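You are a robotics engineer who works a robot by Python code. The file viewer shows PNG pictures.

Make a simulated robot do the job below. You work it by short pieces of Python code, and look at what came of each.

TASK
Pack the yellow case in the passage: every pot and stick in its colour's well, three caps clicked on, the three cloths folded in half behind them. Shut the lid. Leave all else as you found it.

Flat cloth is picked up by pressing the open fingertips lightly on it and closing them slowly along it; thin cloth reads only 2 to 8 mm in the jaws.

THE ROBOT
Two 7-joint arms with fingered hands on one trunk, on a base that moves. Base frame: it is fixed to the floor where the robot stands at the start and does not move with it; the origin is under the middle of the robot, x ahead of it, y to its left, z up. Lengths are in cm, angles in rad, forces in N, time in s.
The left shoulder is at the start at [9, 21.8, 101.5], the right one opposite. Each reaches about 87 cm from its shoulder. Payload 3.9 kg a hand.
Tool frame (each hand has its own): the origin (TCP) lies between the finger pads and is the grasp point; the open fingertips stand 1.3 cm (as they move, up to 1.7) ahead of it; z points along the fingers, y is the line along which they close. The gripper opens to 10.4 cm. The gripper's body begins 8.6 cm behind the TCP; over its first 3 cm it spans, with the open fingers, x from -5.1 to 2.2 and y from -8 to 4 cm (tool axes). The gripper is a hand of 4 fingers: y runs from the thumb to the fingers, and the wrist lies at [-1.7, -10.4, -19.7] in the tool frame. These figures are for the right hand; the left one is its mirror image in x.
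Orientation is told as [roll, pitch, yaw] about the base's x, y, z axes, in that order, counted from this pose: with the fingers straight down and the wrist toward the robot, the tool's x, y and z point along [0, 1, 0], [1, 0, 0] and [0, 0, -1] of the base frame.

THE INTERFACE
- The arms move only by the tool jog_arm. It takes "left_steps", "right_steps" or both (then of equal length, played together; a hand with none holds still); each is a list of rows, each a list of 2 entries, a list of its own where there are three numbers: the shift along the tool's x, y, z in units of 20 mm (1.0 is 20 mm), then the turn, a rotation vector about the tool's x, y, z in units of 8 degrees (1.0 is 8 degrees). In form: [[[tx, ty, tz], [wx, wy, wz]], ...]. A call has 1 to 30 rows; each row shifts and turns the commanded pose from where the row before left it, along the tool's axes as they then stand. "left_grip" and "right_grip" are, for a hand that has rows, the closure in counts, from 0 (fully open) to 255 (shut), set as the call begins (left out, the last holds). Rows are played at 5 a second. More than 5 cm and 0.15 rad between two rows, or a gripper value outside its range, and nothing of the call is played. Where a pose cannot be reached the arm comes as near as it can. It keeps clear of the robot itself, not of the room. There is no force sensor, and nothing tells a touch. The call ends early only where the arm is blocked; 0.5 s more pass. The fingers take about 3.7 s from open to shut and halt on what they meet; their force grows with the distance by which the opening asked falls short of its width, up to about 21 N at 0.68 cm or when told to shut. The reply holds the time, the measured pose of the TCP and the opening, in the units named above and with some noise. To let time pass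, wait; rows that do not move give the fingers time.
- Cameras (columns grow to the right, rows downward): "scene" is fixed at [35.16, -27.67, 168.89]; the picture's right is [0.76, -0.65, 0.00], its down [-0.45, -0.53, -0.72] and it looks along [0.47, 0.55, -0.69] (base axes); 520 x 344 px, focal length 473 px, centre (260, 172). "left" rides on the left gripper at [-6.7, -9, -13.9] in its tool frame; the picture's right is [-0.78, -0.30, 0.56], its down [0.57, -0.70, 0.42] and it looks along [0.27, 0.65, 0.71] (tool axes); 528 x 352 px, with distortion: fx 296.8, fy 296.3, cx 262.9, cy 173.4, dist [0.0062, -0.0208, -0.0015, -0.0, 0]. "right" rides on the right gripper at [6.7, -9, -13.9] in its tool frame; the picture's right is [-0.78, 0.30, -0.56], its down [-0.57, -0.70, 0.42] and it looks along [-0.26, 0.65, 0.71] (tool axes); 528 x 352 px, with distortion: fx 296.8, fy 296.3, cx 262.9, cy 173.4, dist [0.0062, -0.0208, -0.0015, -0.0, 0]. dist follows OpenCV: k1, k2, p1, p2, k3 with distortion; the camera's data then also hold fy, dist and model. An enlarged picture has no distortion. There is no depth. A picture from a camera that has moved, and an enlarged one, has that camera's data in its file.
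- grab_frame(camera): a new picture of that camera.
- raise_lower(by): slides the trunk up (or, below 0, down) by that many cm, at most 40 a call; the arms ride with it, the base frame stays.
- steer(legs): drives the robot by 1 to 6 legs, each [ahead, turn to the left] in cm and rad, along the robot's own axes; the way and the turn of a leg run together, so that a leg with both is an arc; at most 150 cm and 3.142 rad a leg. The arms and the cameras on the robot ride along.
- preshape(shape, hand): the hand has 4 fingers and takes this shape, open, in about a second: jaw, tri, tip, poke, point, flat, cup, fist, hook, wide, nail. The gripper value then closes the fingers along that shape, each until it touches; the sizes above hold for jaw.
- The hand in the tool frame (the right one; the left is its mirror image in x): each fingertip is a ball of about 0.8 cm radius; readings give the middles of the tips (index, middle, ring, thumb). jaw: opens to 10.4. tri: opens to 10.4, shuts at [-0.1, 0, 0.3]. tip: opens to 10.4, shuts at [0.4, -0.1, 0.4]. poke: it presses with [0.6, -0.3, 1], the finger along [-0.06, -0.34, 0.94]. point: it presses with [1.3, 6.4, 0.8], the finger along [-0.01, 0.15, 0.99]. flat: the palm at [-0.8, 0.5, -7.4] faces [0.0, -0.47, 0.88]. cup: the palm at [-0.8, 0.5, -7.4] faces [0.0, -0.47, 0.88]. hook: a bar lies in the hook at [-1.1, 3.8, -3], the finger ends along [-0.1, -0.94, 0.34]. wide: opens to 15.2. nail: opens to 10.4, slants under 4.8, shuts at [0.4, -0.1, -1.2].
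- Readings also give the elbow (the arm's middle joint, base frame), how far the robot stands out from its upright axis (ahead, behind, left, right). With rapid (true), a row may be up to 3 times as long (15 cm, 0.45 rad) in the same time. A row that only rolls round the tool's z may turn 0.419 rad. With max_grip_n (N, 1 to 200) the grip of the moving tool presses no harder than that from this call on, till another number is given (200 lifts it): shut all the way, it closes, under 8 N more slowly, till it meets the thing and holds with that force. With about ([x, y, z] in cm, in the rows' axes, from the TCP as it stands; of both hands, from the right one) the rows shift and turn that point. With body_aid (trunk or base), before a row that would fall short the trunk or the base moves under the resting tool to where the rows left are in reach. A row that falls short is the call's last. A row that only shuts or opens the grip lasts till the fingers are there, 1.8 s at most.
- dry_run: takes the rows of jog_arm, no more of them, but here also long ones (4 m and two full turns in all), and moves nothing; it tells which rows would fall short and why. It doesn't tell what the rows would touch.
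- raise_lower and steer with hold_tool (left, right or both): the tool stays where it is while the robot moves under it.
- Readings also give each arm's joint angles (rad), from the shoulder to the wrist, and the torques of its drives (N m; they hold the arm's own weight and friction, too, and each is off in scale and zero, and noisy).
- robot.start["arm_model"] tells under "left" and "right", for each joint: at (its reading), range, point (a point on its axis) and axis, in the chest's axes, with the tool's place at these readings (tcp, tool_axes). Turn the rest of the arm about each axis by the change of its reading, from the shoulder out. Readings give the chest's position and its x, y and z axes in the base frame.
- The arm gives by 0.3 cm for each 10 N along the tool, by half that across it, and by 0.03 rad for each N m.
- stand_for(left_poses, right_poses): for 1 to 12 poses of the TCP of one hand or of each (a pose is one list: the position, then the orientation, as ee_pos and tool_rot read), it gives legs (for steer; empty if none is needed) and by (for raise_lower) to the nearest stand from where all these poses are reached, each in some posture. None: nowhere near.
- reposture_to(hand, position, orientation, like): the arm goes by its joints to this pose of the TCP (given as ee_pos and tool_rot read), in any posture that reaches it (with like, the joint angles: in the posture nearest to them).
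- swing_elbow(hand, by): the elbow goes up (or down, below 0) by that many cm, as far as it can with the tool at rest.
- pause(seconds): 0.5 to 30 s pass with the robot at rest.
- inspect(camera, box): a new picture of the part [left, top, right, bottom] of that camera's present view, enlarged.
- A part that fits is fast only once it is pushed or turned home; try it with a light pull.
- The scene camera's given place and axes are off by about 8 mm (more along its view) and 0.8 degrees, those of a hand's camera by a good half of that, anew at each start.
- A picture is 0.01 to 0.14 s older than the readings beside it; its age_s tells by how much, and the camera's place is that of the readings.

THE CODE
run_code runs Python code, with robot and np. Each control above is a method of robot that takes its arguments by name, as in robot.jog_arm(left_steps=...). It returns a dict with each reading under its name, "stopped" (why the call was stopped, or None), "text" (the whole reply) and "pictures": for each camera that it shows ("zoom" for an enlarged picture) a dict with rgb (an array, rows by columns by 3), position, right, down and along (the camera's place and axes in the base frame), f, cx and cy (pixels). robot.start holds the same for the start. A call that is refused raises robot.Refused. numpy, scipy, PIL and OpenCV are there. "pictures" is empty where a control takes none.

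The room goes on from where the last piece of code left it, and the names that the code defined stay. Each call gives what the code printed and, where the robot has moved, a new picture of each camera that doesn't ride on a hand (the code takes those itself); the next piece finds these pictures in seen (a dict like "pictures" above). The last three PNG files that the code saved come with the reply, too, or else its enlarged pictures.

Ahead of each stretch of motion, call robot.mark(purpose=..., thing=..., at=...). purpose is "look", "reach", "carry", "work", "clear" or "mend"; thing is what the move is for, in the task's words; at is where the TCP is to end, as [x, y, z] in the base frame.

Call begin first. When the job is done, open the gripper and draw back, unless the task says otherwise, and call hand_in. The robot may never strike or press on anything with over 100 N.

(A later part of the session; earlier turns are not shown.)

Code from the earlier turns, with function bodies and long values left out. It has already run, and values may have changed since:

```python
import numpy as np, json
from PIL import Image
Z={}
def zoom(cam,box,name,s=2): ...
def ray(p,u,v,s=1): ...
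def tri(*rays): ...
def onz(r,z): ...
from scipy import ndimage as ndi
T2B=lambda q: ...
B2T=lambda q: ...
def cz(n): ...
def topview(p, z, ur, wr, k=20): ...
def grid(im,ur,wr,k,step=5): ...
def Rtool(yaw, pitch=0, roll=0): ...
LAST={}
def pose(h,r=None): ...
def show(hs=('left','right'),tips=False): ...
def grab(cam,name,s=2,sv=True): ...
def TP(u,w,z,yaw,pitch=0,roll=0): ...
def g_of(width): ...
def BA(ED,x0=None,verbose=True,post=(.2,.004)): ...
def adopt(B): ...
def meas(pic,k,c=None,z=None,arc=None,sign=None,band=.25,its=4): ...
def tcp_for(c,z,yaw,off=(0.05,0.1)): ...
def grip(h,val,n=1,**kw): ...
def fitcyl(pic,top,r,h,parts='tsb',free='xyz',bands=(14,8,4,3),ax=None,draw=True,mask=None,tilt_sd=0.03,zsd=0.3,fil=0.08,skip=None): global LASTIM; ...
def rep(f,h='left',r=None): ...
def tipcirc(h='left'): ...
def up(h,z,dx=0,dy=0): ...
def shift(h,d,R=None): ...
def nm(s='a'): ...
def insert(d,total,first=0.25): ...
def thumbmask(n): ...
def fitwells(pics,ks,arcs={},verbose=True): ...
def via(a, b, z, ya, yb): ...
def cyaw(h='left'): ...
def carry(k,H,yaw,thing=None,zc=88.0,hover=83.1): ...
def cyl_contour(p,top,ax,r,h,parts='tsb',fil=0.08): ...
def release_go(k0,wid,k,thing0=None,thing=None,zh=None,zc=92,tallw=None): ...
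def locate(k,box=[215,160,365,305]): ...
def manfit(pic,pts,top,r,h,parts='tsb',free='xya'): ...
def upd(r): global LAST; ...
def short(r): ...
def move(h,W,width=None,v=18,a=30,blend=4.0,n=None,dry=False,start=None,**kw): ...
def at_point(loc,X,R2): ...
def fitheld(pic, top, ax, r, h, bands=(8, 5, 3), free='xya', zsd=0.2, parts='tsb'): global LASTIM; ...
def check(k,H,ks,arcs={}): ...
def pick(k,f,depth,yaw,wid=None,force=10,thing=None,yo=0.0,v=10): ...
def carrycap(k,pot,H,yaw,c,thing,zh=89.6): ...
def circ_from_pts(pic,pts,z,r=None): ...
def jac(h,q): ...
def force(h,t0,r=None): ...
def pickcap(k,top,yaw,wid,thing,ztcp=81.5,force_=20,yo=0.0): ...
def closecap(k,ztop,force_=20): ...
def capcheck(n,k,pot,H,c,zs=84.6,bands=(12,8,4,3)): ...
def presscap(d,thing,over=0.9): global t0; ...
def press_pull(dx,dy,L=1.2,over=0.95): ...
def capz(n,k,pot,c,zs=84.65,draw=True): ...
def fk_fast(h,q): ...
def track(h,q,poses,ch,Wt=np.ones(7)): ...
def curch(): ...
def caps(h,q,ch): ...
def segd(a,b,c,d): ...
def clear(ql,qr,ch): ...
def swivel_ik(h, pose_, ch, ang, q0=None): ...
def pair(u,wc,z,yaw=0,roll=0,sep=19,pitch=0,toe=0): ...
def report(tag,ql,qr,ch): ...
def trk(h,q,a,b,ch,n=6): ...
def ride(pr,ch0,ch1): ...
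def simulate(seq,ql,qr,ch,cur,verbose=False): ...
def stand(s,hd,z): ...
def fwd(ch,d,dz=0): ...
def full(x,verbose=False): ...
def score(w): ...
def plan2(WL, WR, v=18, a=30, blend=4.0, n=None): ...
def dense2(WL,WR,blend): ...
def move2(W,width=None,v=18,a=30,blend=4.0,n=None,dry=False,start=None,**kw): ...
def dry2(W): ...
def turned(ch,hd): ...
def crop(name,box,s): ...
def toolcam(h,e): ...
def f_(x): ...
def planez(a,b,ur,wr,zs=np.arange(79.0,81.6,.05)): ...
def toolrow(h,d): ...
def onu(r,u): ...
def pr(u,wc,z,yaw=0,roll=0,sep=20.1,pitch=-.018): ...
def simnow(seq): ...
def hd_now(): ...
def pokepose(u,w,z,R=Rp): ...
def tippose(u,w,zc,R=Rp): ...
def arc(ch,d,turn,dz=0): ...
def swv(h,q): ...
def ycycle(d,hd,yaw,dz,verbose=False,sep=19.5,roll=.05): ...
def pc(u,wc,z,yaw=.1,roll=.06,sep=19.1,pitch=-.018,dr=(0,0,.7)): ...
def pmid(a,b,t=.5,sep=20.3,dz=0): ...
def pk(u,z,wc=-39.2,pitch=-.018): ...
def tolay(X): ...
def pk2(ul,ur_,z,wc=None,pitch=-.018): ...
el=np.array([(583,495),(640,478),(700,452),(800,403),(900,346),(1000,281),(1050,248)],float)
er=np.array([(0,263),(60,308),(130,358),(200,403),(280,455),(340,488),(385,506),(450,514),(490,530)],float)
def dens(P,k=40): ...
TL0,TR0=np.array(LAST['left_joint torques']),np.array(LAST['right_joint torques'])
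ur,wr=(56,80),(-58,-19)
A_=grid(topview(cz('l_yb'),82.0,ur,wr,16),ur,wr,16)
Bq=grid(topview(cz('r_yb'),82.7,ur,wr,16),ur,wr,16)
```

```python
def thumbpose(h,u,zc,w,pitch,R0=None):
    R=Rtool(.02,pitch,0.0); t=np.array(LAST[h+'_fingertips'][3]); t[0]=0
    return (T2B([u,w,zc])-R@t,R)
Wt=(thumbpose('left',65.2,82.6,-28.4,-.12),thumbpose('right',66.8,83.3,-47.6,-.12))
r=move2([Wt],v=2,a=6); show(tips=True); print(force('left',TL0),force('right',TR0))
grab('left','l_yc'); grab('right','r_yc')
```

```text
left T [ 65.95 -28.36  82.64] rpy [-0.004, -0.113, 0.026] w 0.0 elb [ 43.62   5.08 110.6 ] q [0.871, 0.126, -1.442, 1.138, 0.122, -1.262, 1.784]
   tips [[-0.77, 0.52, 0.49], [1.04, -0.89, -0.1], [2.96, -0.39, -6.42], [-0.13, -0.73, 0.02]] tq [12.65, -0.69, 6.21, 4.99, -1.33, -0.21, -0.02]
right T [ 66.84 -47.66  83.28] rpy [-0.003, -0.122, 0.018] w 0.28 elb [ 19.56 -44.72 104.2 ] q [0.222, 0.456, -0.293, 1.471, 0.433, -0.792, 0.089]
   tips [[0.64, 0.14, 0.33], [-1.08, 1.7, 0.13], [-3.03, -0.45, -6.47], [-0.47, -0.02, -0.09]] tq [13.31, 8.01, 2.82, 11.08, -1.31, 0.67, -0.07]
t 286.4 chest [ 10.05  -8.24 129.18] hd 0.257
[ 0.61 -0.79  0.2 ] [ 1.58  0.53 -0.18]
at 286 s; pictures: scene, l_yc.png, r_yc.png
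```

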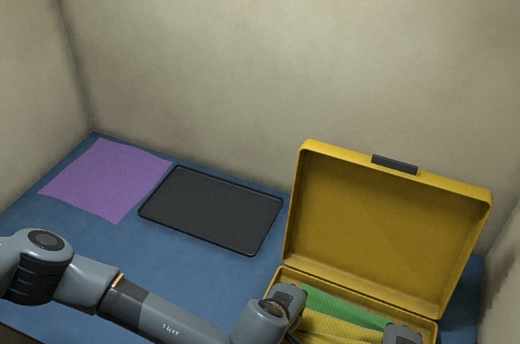

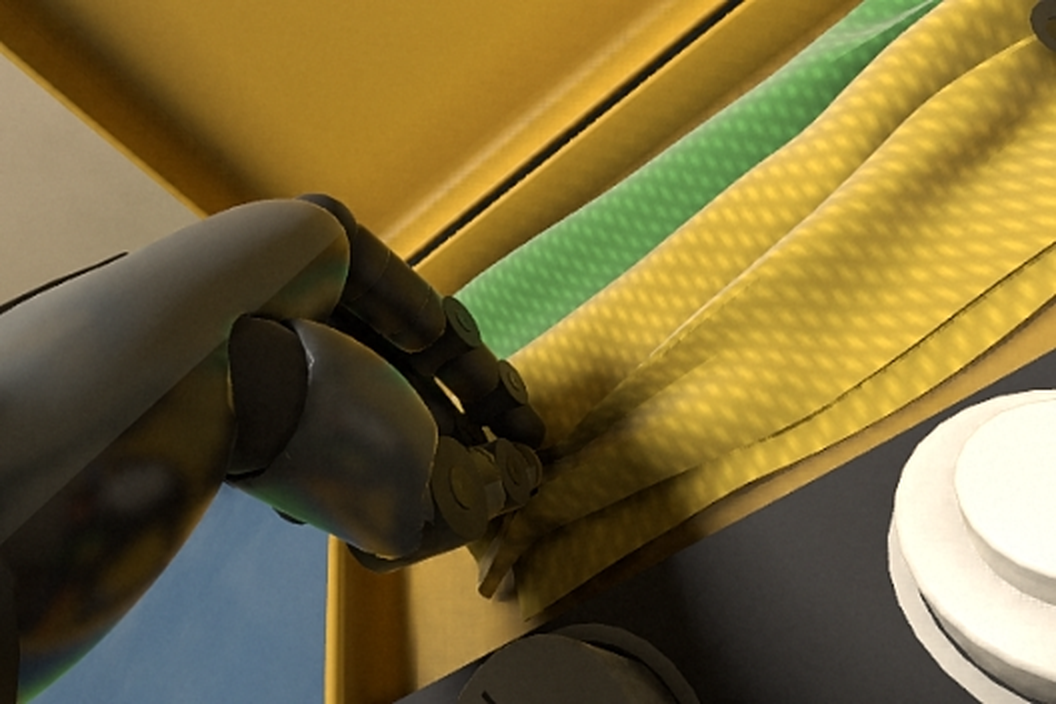

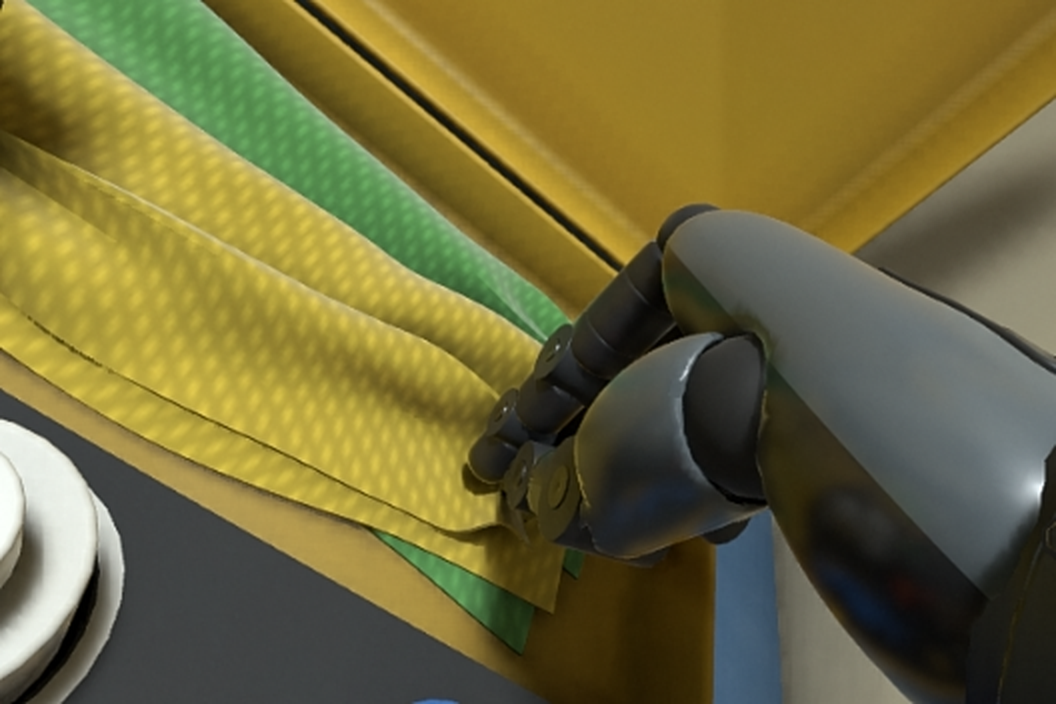

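```python
r=move2([(shift('left',[0,0,-.3]),shift('right',[0,0,-.3]))],v=1.5,a=6); print(force('left',TL0),force('right',TR0))
rows=[[[0,0.3/2,0],[0,0,0]]]*9
r=upd(robot.jog_arm(left_steps=rows,right_steps=rows,left_grip=g_of(5.0),right_grip=g_of(5.0)))
show(tips=True); print(force('left',TL0),force('right',TR0))
grab('left','l_yd'); grab('right','r_yd')
ur,wr=(56,80),(-58,-19)
A_=grid(topview(cz('l_yd'),82.0,ur,wr,16),ur,wr,16);Bq=grid(topview(cz('r_yd'),82.7,ur,wr,16),ur,wr,16)
Image.fromarray(np.hstack([A_,Bq])).save('tv.png')
```

```text
[-0.03 -1.05  1.86] [-1.7   1.15  3.47]
left T [ 68.64 -28.26  82.74] rpy [-0.004, -0.113, 0.026] w 4.92 elb [ 44.1    4.28 111.5 ] q [0.915, 0.112, -1.442, 1.054, 0.171, -1.197, 1.761]
   tips [[-1.0, 3.31, 0.46], [1.08, 3.29, 0.4], [3.02, -0.75, -5.38], [0.03, -3.36, 0.34]] tq [13.75, -0.76, 6.04, 4.25, -1.44, 0.02, 0.02]
right T [ 69.53 -47.57  83.2 ] rpy [-0.003, -0.121, 0.018] w 5.0 elb [ 22.34 -44.31 104.7 ] q [0.314, 0.433, -0.309, 1.36, 0.445, -0.777, 0.08]
   tips [[0.97, 3.28, 0.39], [-1.07, 3.28, 0.42], [-3.04, -0.71, -5.47], [-0.06, -3.45, 0.29]] tq [15.47, 7.24, 2.69, 11.56, -1.22, 0.65, 0.05]
t 289.6 chest [ 10.1   -8.26 129.07] hd 0.257
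[-1.78  0.82  1.27] [ 1.85 -0.73 -2.24]
at 290 s; pictures: scene, l_yd.png, r_yd.png, tv.png
```

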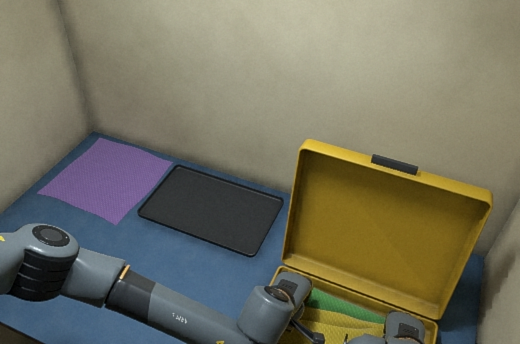

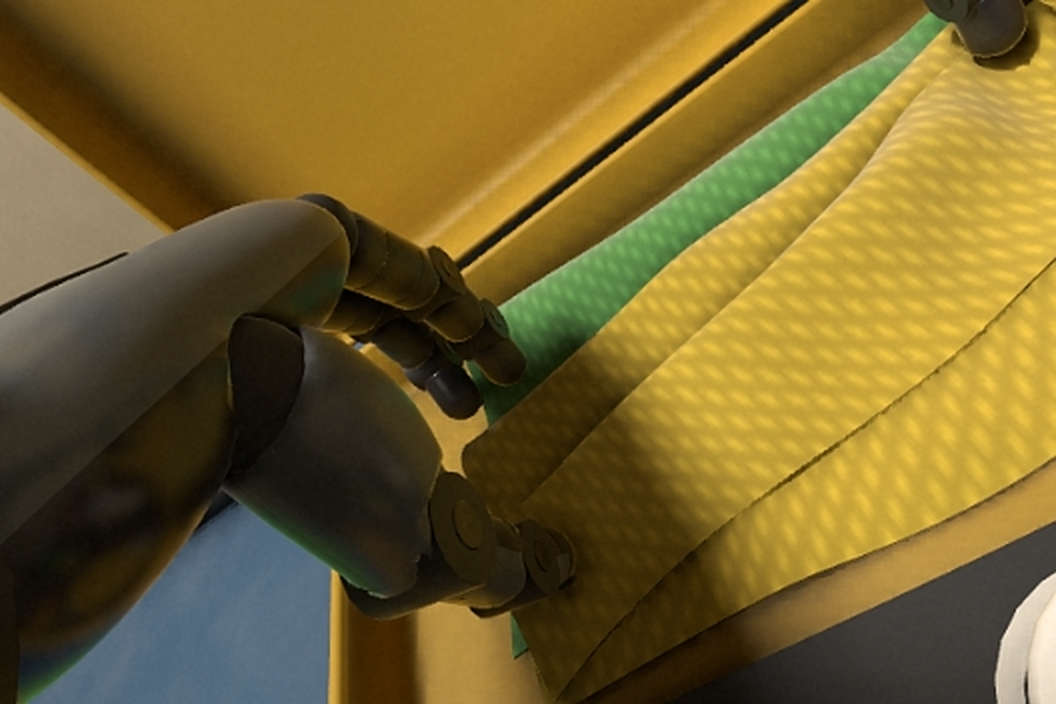

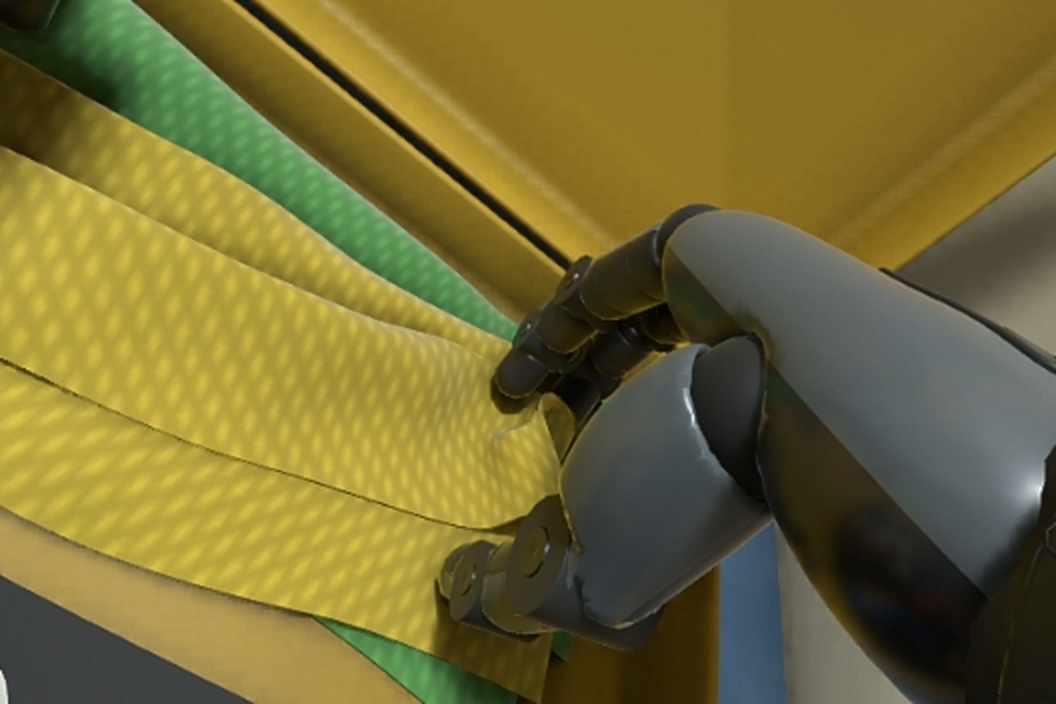

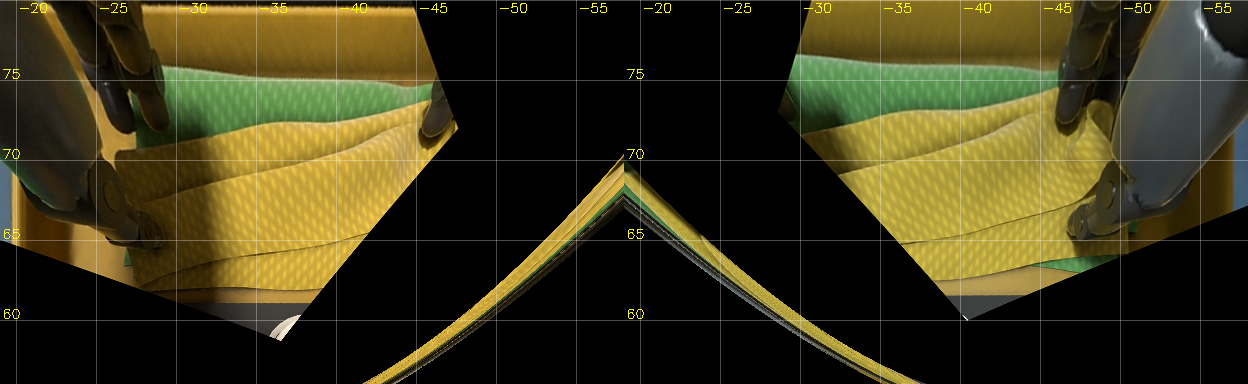

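```python
robot.mark(purpose='clear',thing='yellow cloth',at=[float(x) for x in T2B([66,-38,89])])
r=move2([(shift('left',[-.3,0,3]),shift('right',[-.3,0,3])),pk2(66,66.5,89.5,-38.0)],v=8,a=15,blend=2); show()
grab('left','l_ye'); grab('right','r_ye')
ur,wr=(58,78),(-56,-21)
A_=grid(topview(cz('l_ye'),81.8,ur,wr,22),ur,wr,22);Bq=grid(topview(cz('r_ye'),82.5,ur,wr,22),ur,wr,22)
Image.fromarray(np.vstack([A_,Bq])).save('tv.png')
```

```text
left T [ 65.97 -28.46  89.41] rpy [0.023, -0.026, 0.04] w 4.9 elb [ 45.76   5.79 112.89] q [0.951, 0.185, -1.33, 1.318, 0.288, -1.435, 1.66]
right T [ 66.47 -47.61  90.31] rpy [0.017, -0.018, 0.041] w 5.0 elb [ 21.07 -46.9  105.89] q [0.291, 0.532, -0.258, 1.616, 0.545, -1.086, 0.112]
t 291.8 chest [ 10.08  -8.26 129.11] hd 0.256
at 292 s; pictures: scene, l_ye.png, r_ye.png, tv.png
```

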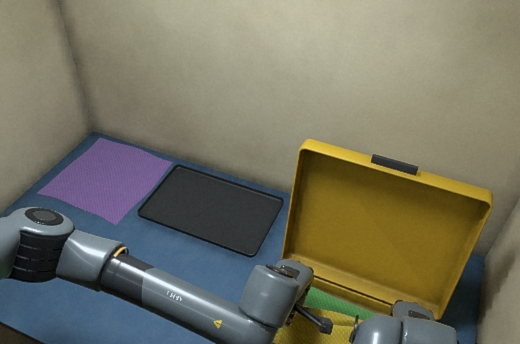

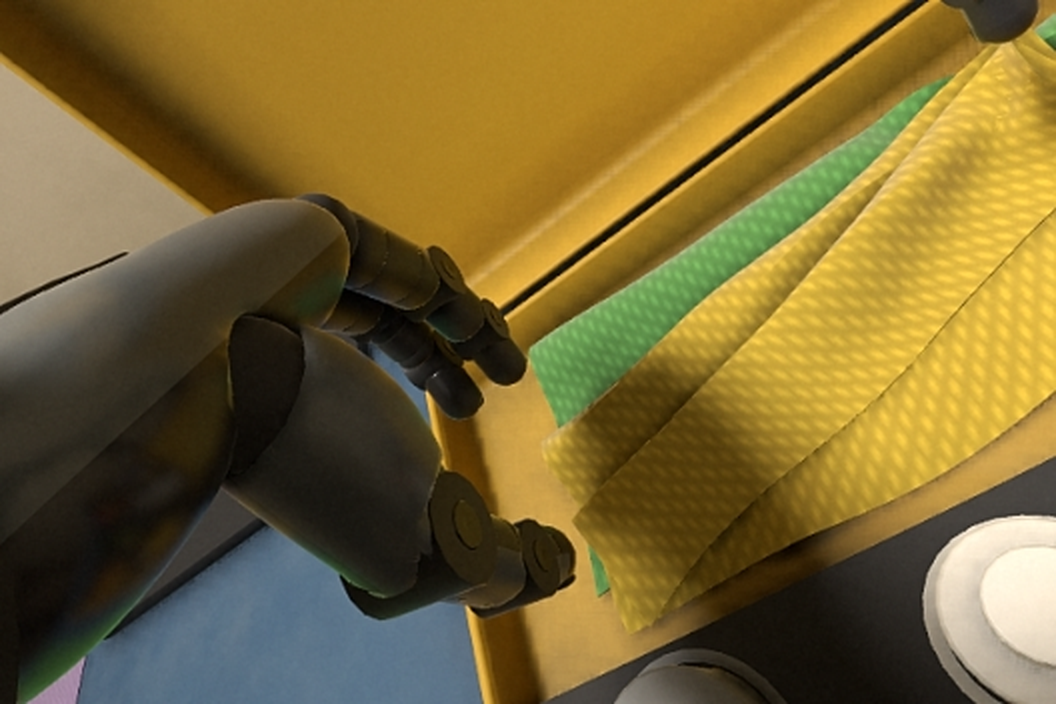

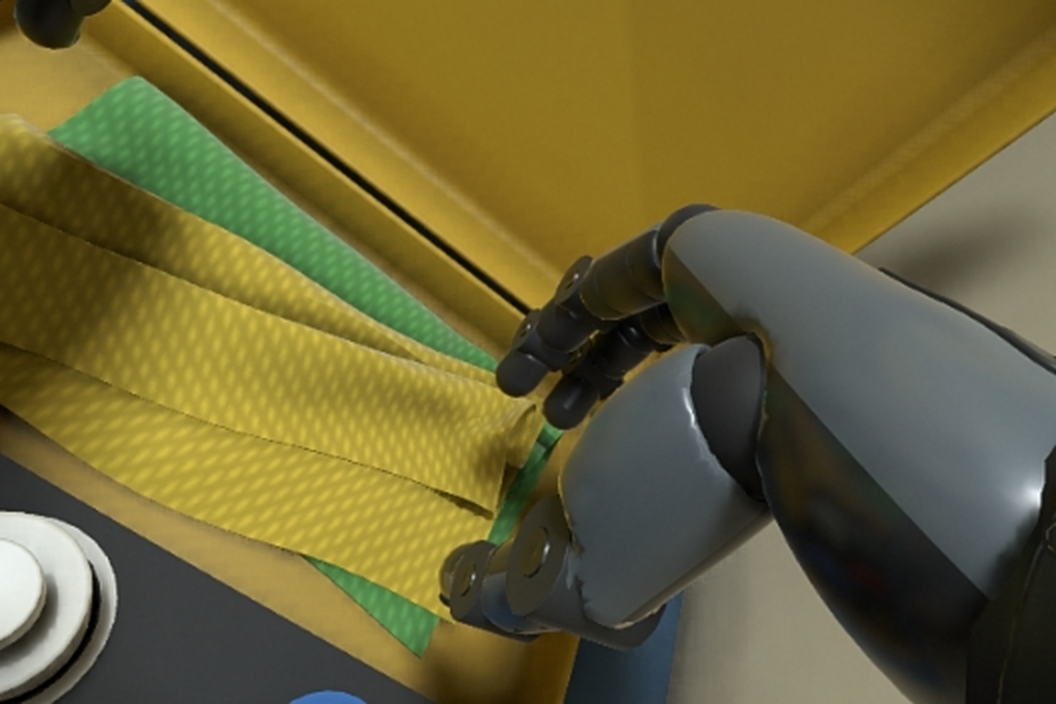

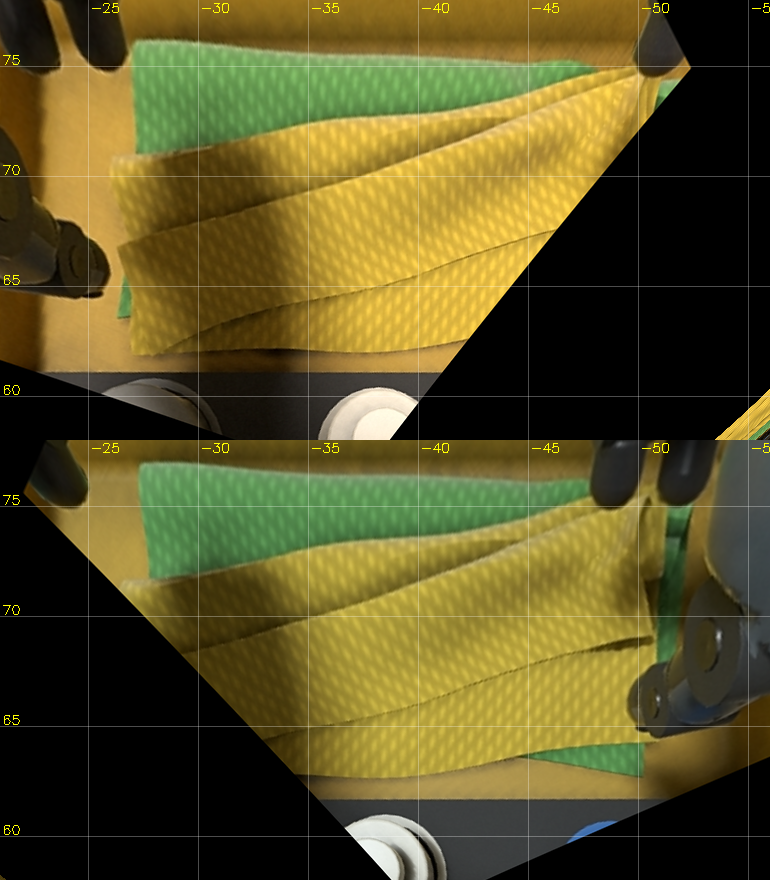

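```python
def hmap(views,ur,wr,zs,k=10,sig=6):
    # views: list of (name, offset in T of that arm's frame)
    best=None; S=[]
    for z in zs:
        T_=[]
        for n,off in views:
            c=dict(cz(n)); c['position']=np.array(c['position'])-T2B(off)
            a=topview(c,z,ur,wr,k).astype(float).mean(2)+1
            T_.append((ndi.gaussian_filter(a,.7)-ndi.gaussian_filter(a,3.5))/ndi.gaussian_filter(a,3.5))
        s=0;m=0
        for i in range(len(T_)):
            for j in range(i):
                g=lambda x:ndi.gaussian_filter(x,sig)
                s=s+g(T_[i]*T_[j])/np.sqrt(g(T_[i]**2)*g(T_[j]**2)+1e-9); m+=1
        S.append(s/m)
    S=np.array(S); return zs[S.argmax(0)],S.max(0)
ur,wr=(60,78),(-54,-24); zs=np.arange(80.2,84.6,.1)
np.set_printoptions(linewidth=250)
for views in ([('l_ye',(0,0,0)),('l_yd',(0,0,0))],[('r_ye',(0,0,.7)),('r_yd',(0,0,.7))]):
    H,C=hmap(views,ur,wr,zs)
    print('     ',' '.join(f'{w:5d}' for w in range(-26,-53,-2)))
    for u in range(77,60,-1):
        print(u,'  ',' '.join((f'{H[int((ur[1]-u)*10),int((wr[1]-w)*10)]:5.1f}' if C[int((ur[1]-u)*10),int((wr[1]-w)*10)]>.6 else '    .') for w in range(-26,-53,-2)))
zoom('right',[190,170,310,290],'r_z',2); zoom('left',[260,190,400,330],'l_z',2)
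```

```text
-26   -28   -30   -32   -34   -36   -38   -40   -42   -44   -46   -48   -50   -52
77        .     .  83.3  83.2  83.2  83.2  83.2  83.2  83.2  81.1     .     .     .     .
76        .     .  81.8  81.7  81.5  81.4  81.3  81.4  83.2  81.2     .     .     .     .
75        .     .  81.8  81.7  81.5  81.4  81.4  81.4  81.4  81.3     .     .     .     .
74        .     .     .  81.7  81.6  81.6  81.4  81.1  81.4  81.5     .     .     .     .
73     84.5     .     .     .  81.7  81.8  81.5  81.1  81.4  81.4     .     .     .     .
72        .     .     .     .  81.7  81.8  81.4  80.5  80.3  81.3     .     .     .     .
71        .     .     .     .  81.7  81.5  81.1  80.7     .     .     .     .     .     .
70        .     .     .     .     .  81.7  81.3     .     .     .     .     .     .     .
69        .  81.6     .     .  82.4  81.8  81.4     .     .     .     .     .     .     .
68        .     .  82.5  82.9  82.6  80.9  80.2     .     .     .     .     .     .     .
67        .     .  82.6     .     .     .     .     .     .     .     .     .     .     .
66        .     .  80.2     .     .     .     .     .     .     .     .     .     .     .
65        .     .     .     .     .  80.2     .     .     .     .     .     .     .     .
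64        .     .     .     .  81.4  80.5  80.2     .     .     .     .     .     .     .
63        .     .     .  82.9  81.2  81.2  80.3     .     .     .     .     .     .     .
62        .     .  80.4  81.8  82.5  81.2     .     .     .     .     .     .     .     .
61        .     .     .     .  83.1  81.2     .     .     .     .     .     .     .     .
        -26   -28   -30   -32   -34   -36   -38   -40   -42   -44   -46   -48   -50   -52
77        .     .     .  81.5  81.3  81.3  81.2  81.2  81.3  83.5     .     .     .     .
76        .     .     .  81.6  81.4  81.3  81.3  81.3  81.4  81.3     .     .     .     .
75        .     .     .  81.7  81.5  81.5  81.3  81.0  81.3  81.4     .     .     .     .
74        .     .     .     .  81.5  81.6  81.3  81.0  81.3  81.4     .     .     .     .
73        .     .     .     .  81.5  81.6  81.4  80.3  80.2  81.2     .     .     .     .
72        .     .     .     .  81.4  81.2  80.8  80.4     .     .     .     .     .     .
71        .     .     .     .     .  81.3  80.9  80.5     .     .     .     .     .     .
70        .     .     .     .  82.1  81.5  81.1     .     .     .     .     .     .     .
69        .     .     .     .     .     .     .     .     .     .     .     .     .     .
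68        .     .     .     .     .     .     .     .     .     .     .     .     .     .
67        .     .     .     .     .     .     .     .     .     .     .     .     .     .
66        .     .     .     .     .     .     .     .     .  80.3  80.6     .     .     .
65        .     .     .     .     .     .     .  80.2  80.2  80.7  80.5     .     .     .
64        .     .     .     .     .     .     .  80.2  80.2  80.3  80.8     .     .     .
63        .     .     .     .     .     .     .  80.2  80.8  81.8     .     .     .     .
62        .     .     .     .     .     .     .     .  84.2     .     .     .     .     .
61        .     .     .     .     .     .     .     .     .  83.7     .     .     .     .
at 292 s; pictures: r_z.png, l_z.png
```

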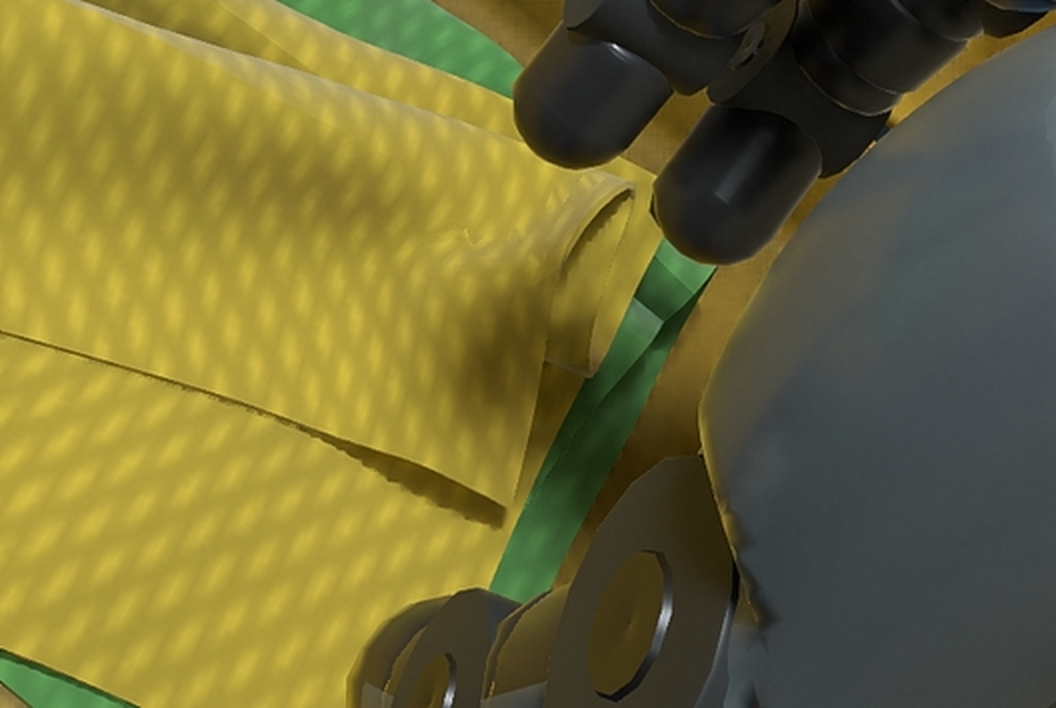

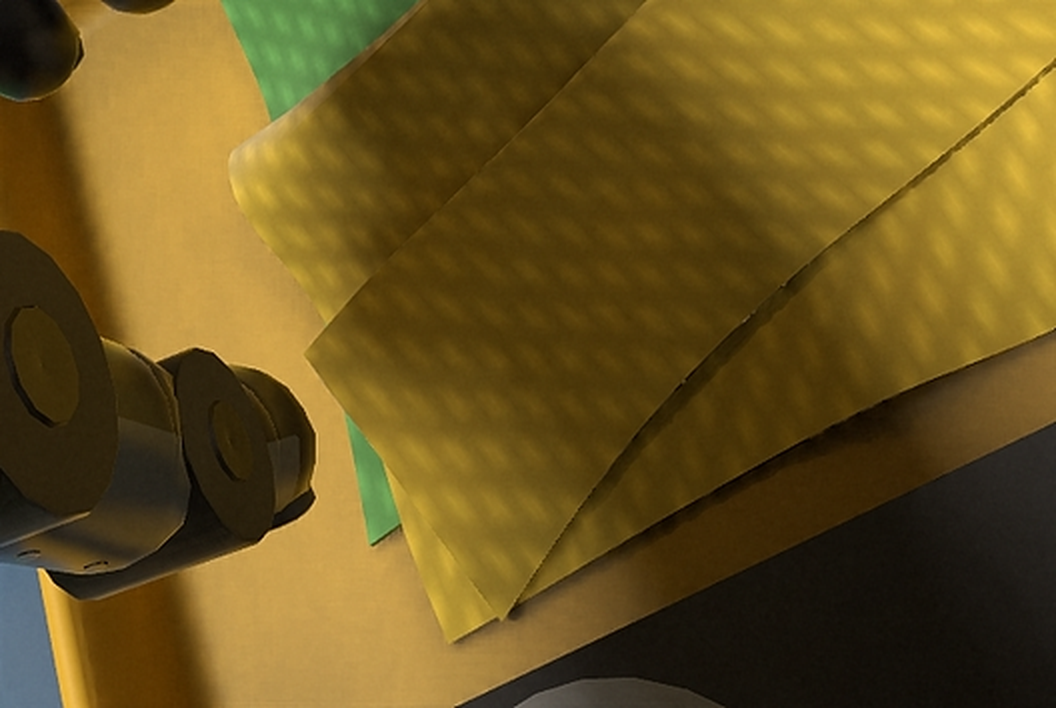

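```python
Z['r_z1']=Z['r_z']
zoom('left',[438,0,528,110],'l_z',2); zoom('scene',[290,285,380,344],'s_z',2)
H,C=hmap([('l_ye',(0,0,0)),('r_ye',(.65,-.1,.7))],ur,wr,zs)
print('     ',' '.join(f'{w:5d}' for w in range(-26,-53,-2)))
for u in range(77,60,-1):
    print(u,'  ',' '.join((f'{H[int((ur[1]-u)*10),int((wr[1]-w)*10)]:5.1f}' if C[int((ur[1]-u)*10),int((wr[1]-w)*10)]>.5 else '    .') for w in range(-26,-53,-2)))
```

```text
-26   -28   -30   -32   -34   -36   -38   -40   -42   -44   -46   -48   -50   -52
77        .  80.2  80.2  80.2  82.8  82.8  81.7  82.7     .     .     .     .     .     .
76        .  80.5  80.4  80.4  80.3  80.2  80.2  80.2     .     .     .     .     .     .
75        .  80.2  80.2  80.2  80.2  80.2  80.2  80.2  80.2  80.2     .     .     .     .
74     80.2     .     .     .  80.2  80.2  80.2  80.2  80.2  82.1  82.1     .     .     .
73        .     .     .  80.2  80.6  80.6  80.4  80.4  80.7  82.6  81.0  80.7     .     .
72        .  80.2  80.4  80.3  80.6  80.5  80.5  81.0  81.5  83.8  83.9     .     .     .
71        .  80.4  80.2  80.2  80.2  80.4  81.0  81.6  82.7  84.2  84.1     .     .     .
70        .     .  80.2  80.2  80.4  81.0  81.2  81.2  83.6  84.2     .     .     .     .
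69        .     .  80.2  80.2  80.7  80.9  80.8  80.2  84.4  83.2     .     .     .     .
68        .     .     .  80.2  80.3  80.4  80.2  84.5  83.6  82.9     .     .     .     .
67        .     .     .  80.2  80.2  80.2  84.5  84.3     .     .     .     .     .     .
66        .     .     .     .  80.2  84.0  83.8     .     .     .     .     .     .     .
65        .     .     .     .  80.2  83.8  83.4     .     .     .     .     .     .     .
64        .     .     .     .     .  83.2  82.9  82.8     .     .     .     .     .     .
63        .     .     .     .     .  82.9  82.9  82.8     .     .     .     .     .     .
62        .     .     .     .     .  80.5  82.8  80.5     .     .     .     .     .     .
61        .     .     .     .     .     .  83.7  81.0     .     .     .     .     .     .
at 292 s; pictures: l_z.png, s_z.png
```

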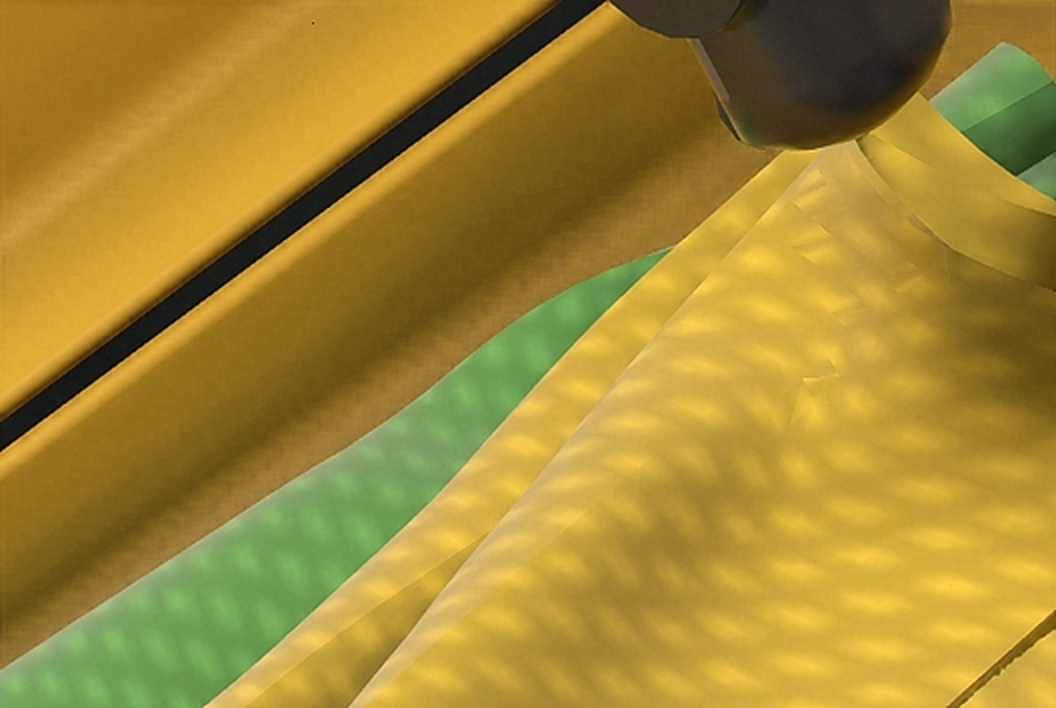

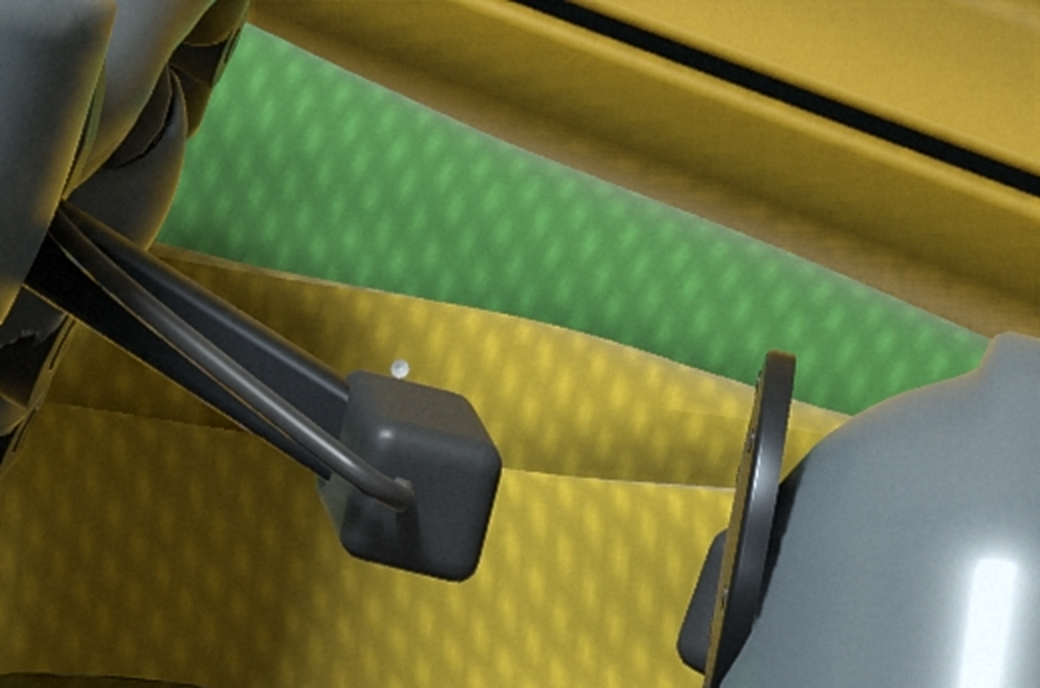

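```python
def rayo(n,uv,off=(0,0,0)):
    o,d=ray(cz(n),*uv,2); return (o-T2B(off),d)
# frame offset from points seen by both
for nm,a,b,z in [('green back left',(532,345),(137,76),81.8),('yellow fold left',(543,443),(8,115),81.9),('white knob',(1030,580),None,0)]:
    if b is None: continue
    print(nm,B2T(onz(rayo('l_ye',a),z)),B2T(onz(rayo('r_ye',b),z+.7)))
for off in [(.75,-.1,.7),(.75,-.35,.7)]:
    for nm,a,b in [('crease',(805,380),(470,235)),('green ridge end',(1003,43),None)]:
        if b: X,e=tri(rayo('l_z',a),rayo('r_z1',b,off)); print(off,nm,B2T(X),e)
for z in (82.5,83.5,84.5,85.5):
    print(z,[B2T(onz(rayo('r_z1',uv),z)).round(1)[:2].tolist() for uv in [(510,507),(330,432),(630,190),(470,235),(520,140),(300,70),(100,10),(590,375)]])
print(tri(rayo('r_yd',(550,397)),rayo('r_z1',(615,185))),B2T(tri(rayo('r_yd',(550,397)),rayo('r_z1',(615,185)))[0]))
print(B2T(tri(rayo('r_yd',(495,433)),rayo('r_z1',(470,235)))[0]))
```

```text
green back left [ 76.21 -27.36  81.8 ] [ 76.86 -27.37  82.5 ]
yellow fold left [ 70.71 -26.24  81.9 ] [ 71.32 -26.61  82.6 ]
(0.75, -0.1, 0.7) crease [ 73.25 -48.72  79.96] [0.0, 0.0]
(0.75, -0.35, 0.7) crease [ 72.49 -48.15  81.02] [0.01, 0.01]
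82.5 [[69.2, -50.7], [68.6, -47.7], [75.4, -50.5], [72.7, -48.3], [74.8, -48.3], [73.4, -44.6], [72.1, -41.6], [71.9, -51.1]]
83.5 [[68.6, -50.3], [68.0, -47.4], [74.6, -50.1], [72.0, -48.0], [74.0, -48.0], [72.6, -44.5], [71.4, -41.6], [71.2, -50.7]]
84.5 [[68.1, -49.9], [67.5, -47.2], [73.7, -49.7], [71.3, -47.7], [73.2, -47.7], [71.9, -44.3], [70.7, -41.6], [70.5, -50.2]]
85.5 [[67.5, -49.5], [67.0, -46.9], [72.9, -49.3], [70.6, -47.4], [72.4, -47.4], [71.2, -44.2], [70.1, -41.6], [69.9, -49.8]]
(array([ 97.12, -11.22,  74.37]), [0.45, 0.45]) [ 82.2  -52.93  74.37]
[ 81.46 -51.91  70.13]
at 292 s; pictures: none, as the robot has not moved
```

```python
robot.mark(purpose='mend',thing='yellow cloth',at=[float(x) for x in T2B([69,-38.4,83.2])])
Wq=(TP(66.5,-29.2,85.6,0,-.018,0),TP(71.7,-47.8,87.2,0,-.018,0))
r=move2([Wq],width=3.2,v=7,a=12); show(tips=True)
TL0,TR0=np.array(LAST['left_joint torques']),np.array(LAST['right_joint torques'])
grab('left','l_yf'); grab('right','r_yf')
zs=np.arange(80.2,85.6,.1)
for views in ([('l_ye',(0,0,0)),('l_yf',(0,0,0))],[('r_ye',(0,0,0)),('r_yf',(0,0,0))]):
    H,C=hmap(views,ur,wr,zs,sig=5)
    print('     ',' '.join(f'{w:5d}' for w in range(-26,-53,-2)))
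    for u in range(77,60,-1):
        print(u,'  ',' '.join((f'{H[int((ur[1]-u)*10),int((wr[1]-w)*10)]:5.1f}' if C[int((ur[1]-u)*10),int((wr[1]-w)*10)]>.6 else '    .') for w in range(-26,-53,-2)))
```

```text
left T [ 66.46 -29.21  85.59] rpy [-0.002, -0.019, 0.002] w 3.16 elb [ 44.87   4.9  112.01] q [0.925, 0.141, -1.365, 1.189, 0.267, -1.293, 1.658]
   tips [[-0.88, 2.33, 0.42], [1.11, 2.42, 0.37], [3.02, -0.75, -5.38], [0.03, -2.52, 0.28]] tq [13.34, -0.49, 6.85, 5.18, -1.53, 0.06, 0.02]
right T [ 71.73 -47.83  87.13] rpy [0.007, -0.014, 0.0] w 3.28 elb [ 26.23 -44.99 107.01] q [0.461, 0.454, -0.319, 1.307, 0.504, -0.965, 0.112]
   tips [[0.86, 2.28, 0.41], [-1.11, 2.37, 0.43], [-3.02, -0.79, -5.47], [-0.01, -2.41, 0.31]] tq [17.49, 7.14, 2.92, 11.53, -1.24, 0.72, 0.04]
t 293.7 chest [ 10.07  -8.27 129.11] hd 0.257
        -26   -28   -30   -32   -34   -36   -38   -40   -42   -44   -46   -48   -50   -52
77        .     .  83.3  83.4  83.3  83.3  83.3  83.2  83.3  83.2  81.0     .     .     .
76        .     .  81.8  81.7  81.4  81.4  81.2  81.2  83.4  83.4  81.2     .     .     .
75        .     .  82.2  81.8  81.5  81.5  81.3  81.4  81.4  81.3  81.7     .     .     .
74        .     .     .  81.5  81.7  81.7  81.7  81.6  81.7  81.7  82.1     .     .     .
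73        .     .     .  81.7  82.0  82.0  81.8  81.8  81.9  82.0  82.3     .     .     .
72        .     .     .  81.9  82.2  82.0  81.9  82.0  82.3  82.4  82.7     .     .     .
71        .     .  80.2  81.0  82.3  82.1  82.2  82.5  82.6  82.7  82.5     .     .     .
70        .  80.9  81.0  81.7  82.1  82.4  82.5  82.7  82.8  81.8  81.1     .     .     .
69        .  80.8  81.3  81.8  82.2  82.5  82.6  82.7  81.8  81.1     .     .     .     .
68        .  81.3  81.5  82.0  82.1  82.6  82.2  81.9  81.0  80.9     .     .     .     .
67        .     .  81.5  81.4  82.0  81.9  81.6  81.3  81.0  80.9     .     .     .     .
66        .     .  81.1  81.1  81.4  81.5  81.2  81.1  80.8     .     .     .     .     .
65        .     .  80.8  81.0  81.1  81.1  81.2  81.0  80.5     .     .     .     .     .
64     80.2  80.4  80.6  81.2  80.8  81.1  80.9  80.8     .     .     .     .     .     .
63     80.9  80.8  80.6  80.8  80.8  80.9  80.8  81.1     .  85.5     .     .     .     .
62     81.7  81.3  80.9  81.1  81.8  81.2  81.2  80.8     .  85.5     .     .     .     .
61        .  81.7  81.7  82.1  83.2  82.0  82.0  80.3  85.4  85.5     .     .     .     .
        -26   -28   -30   -32   -34   -36   -38   -40   -42   -44   -46   -48   -50   -52
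77        .     .  84.8  84.8  84.7  84.7  84.7  84.7  84.7  84.7  84.7     .     .     .
76        .     .  83.1  82.9  82.7  82.5  82.4  82.5  82.5  82.5  82.6     .     .     .
75        .     .     .  82.8  82.8  82.7  82.7  82.7  82.8  82.9  83.1     .     .     .
74        .     .     .     .  82.7  83.0  82.9  82.8  82.9  83.1  83.3  83.7     .     .
73        .     .     .     .  82.9  83.2  82.9  82.9  83.1  83.3  83.5  83.7     .     .
72        .     .     .     .  83.1  83.2  83.0  83.3  83.6  83.6  83.8  83.6     .     .
71        .     .     .     .     .  83.1  83.4  83.7  83.8  83.7  82.6     .     .     .
70        .     .     .     .     .  83.4  83.5  83.7  83.7  82.3  82.0  81.9     .     .
69        .     .     .     .  85.5  83.4  83.5  82.9  82.3  81.9  81.8  82.0  82.5     .
68        .     .     .     .     .     .  82.6  82.3  81.9  81.8  81.7  81.9     .     .
67        .     .     .     .     .     .     .  81.8  81.8  81.7  81.6  81.6     .     .
66        .     .     .     .     .     .     .  81.8  81.6  81.5     .     .     .     .
65        .     .     .     .     .     .     .  81.6  81.5  81.5  80.4     .     .     .
64        .     .     .     .     .     .     .     .     .  81.9     .     .     .     .
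63        .     .     .     .     .     .     .     .     .     .     .     .     .     .
62        .     .     .     .     .     .     .     .     .     .     .     .     .     .
61        .     .     .     .     .     .     .     .     .     .     .     .     .     .
at 294 s; pictures: scene, l_yf.png, r_yf.png
```

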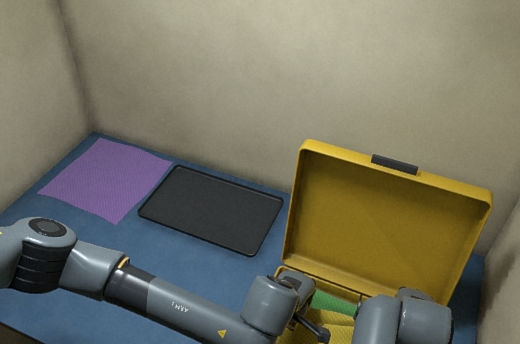

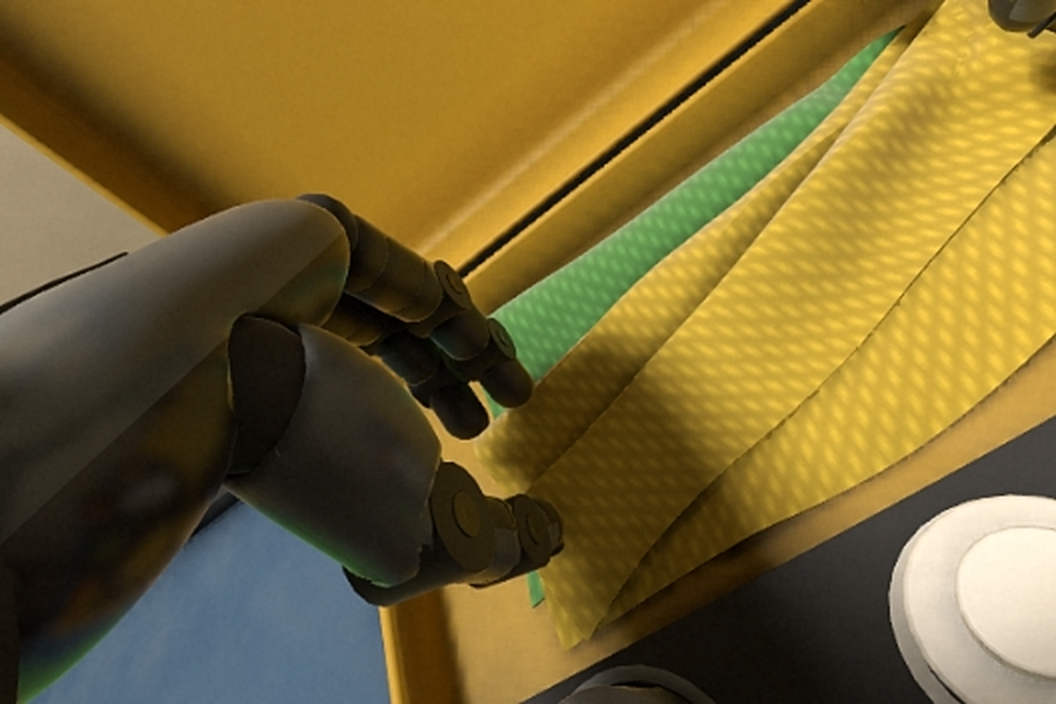

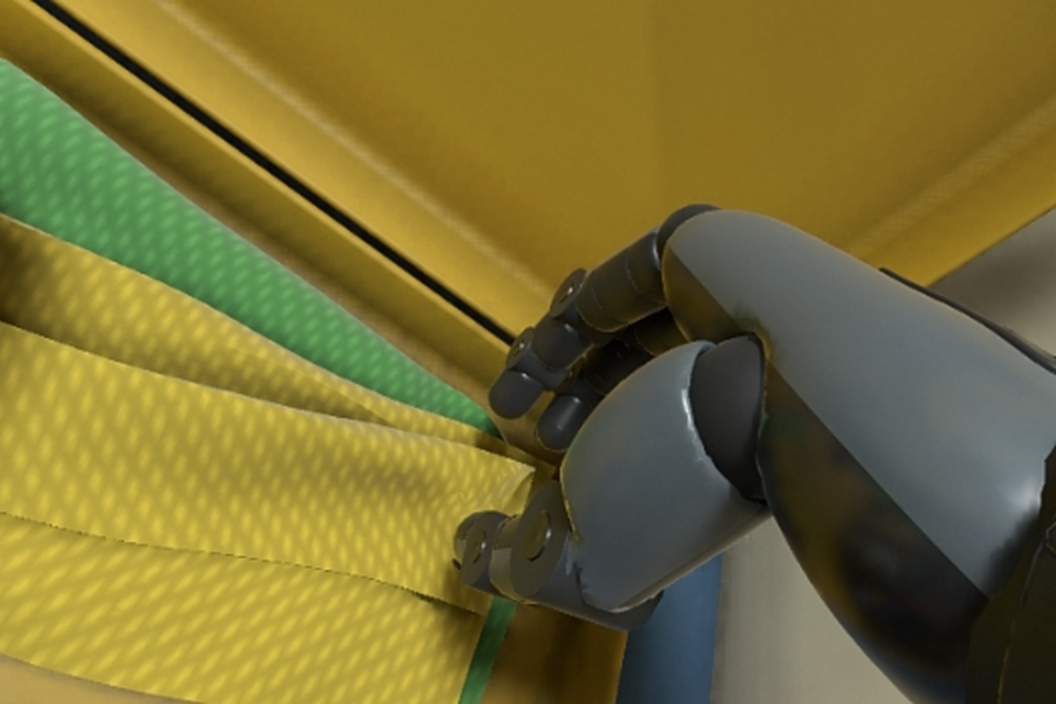

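```python
def tipsT(h,P):
    return [B2T(P[0]+P[1]@np.array(t)).round(2).tolist() for t in LAST[h+'_fingertips']]
PLq=TP(66.6,-29.2,81.95,0,-.05,0); PRq=TP(71.8,-47.8,83.7,0,-.22,0)
print(tipsT('left',PLq),tipsT('right',PRq))
r=move2([((PLq[0]+[0,0,1],PLq[1]),(PRq[0]+[0,0,1],PRq[1])),(PLq,PRq)],v=3,a=6,blend=.5); show(tips=True)
print(force('left',TL0),force('right',TR0))
grab('left','l_yg'); grab('right','r_yg')
```

```text
[[68.95, -30.08, 81.65], [69.04, -28.09, 81.7], [65.58, -26.18, 87.29], [64.1, -29.17, 81.54]] [[74.11, -46.94, 83.8], [74.21, -48.91, 83.8], [69.84, -50.82, 88.87], [69.52, -47.81, 82.87]]
left T [ 66.59 -29.26  81.91] rpy [0.004, -0.046, -0.005] w 3.16 elb [ 43.54   3.77 111.02] q [0.895, 0.086, -1.415, 1.054, 0.209, -1.197, 1.698]
   tips [[-0.88, 2.33, 0.42], [1.11, 2.42, 0.37], [3.02, -0.75, -5.38], [0.03, -2.52, 0.28]] tq [13.7, -1.03, 5.77, 4.81, -1.31, 0.07, -0.02]
right T [ 71.79 -47.84  83.71] rpy [-0.002, -0.222, -0.004] w 3.28 elb [ 23.05 -43.76 104.79] q [0.332, 0.41, -0.305, 1.3, 0.412, -0.648, 0.098]
   tips [[0.86, 2.28, 0.41], [-1.11, 2.37, 0.43], [-3.02, -0.79, -5.47], [-0.01, -2.41, 0.31]] tq [16.22, 6.03, 2.48, 11.82, -1.27, 0.75, 0.05]
t 297.0 chest [ 10.08  -8.26 129.11] hd 0.256
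[0.44 0.14 0.53] [ 0.21 -0.95  0.76]
at 297 s; pictures: scene, l_yg.png, r_yg.png
```

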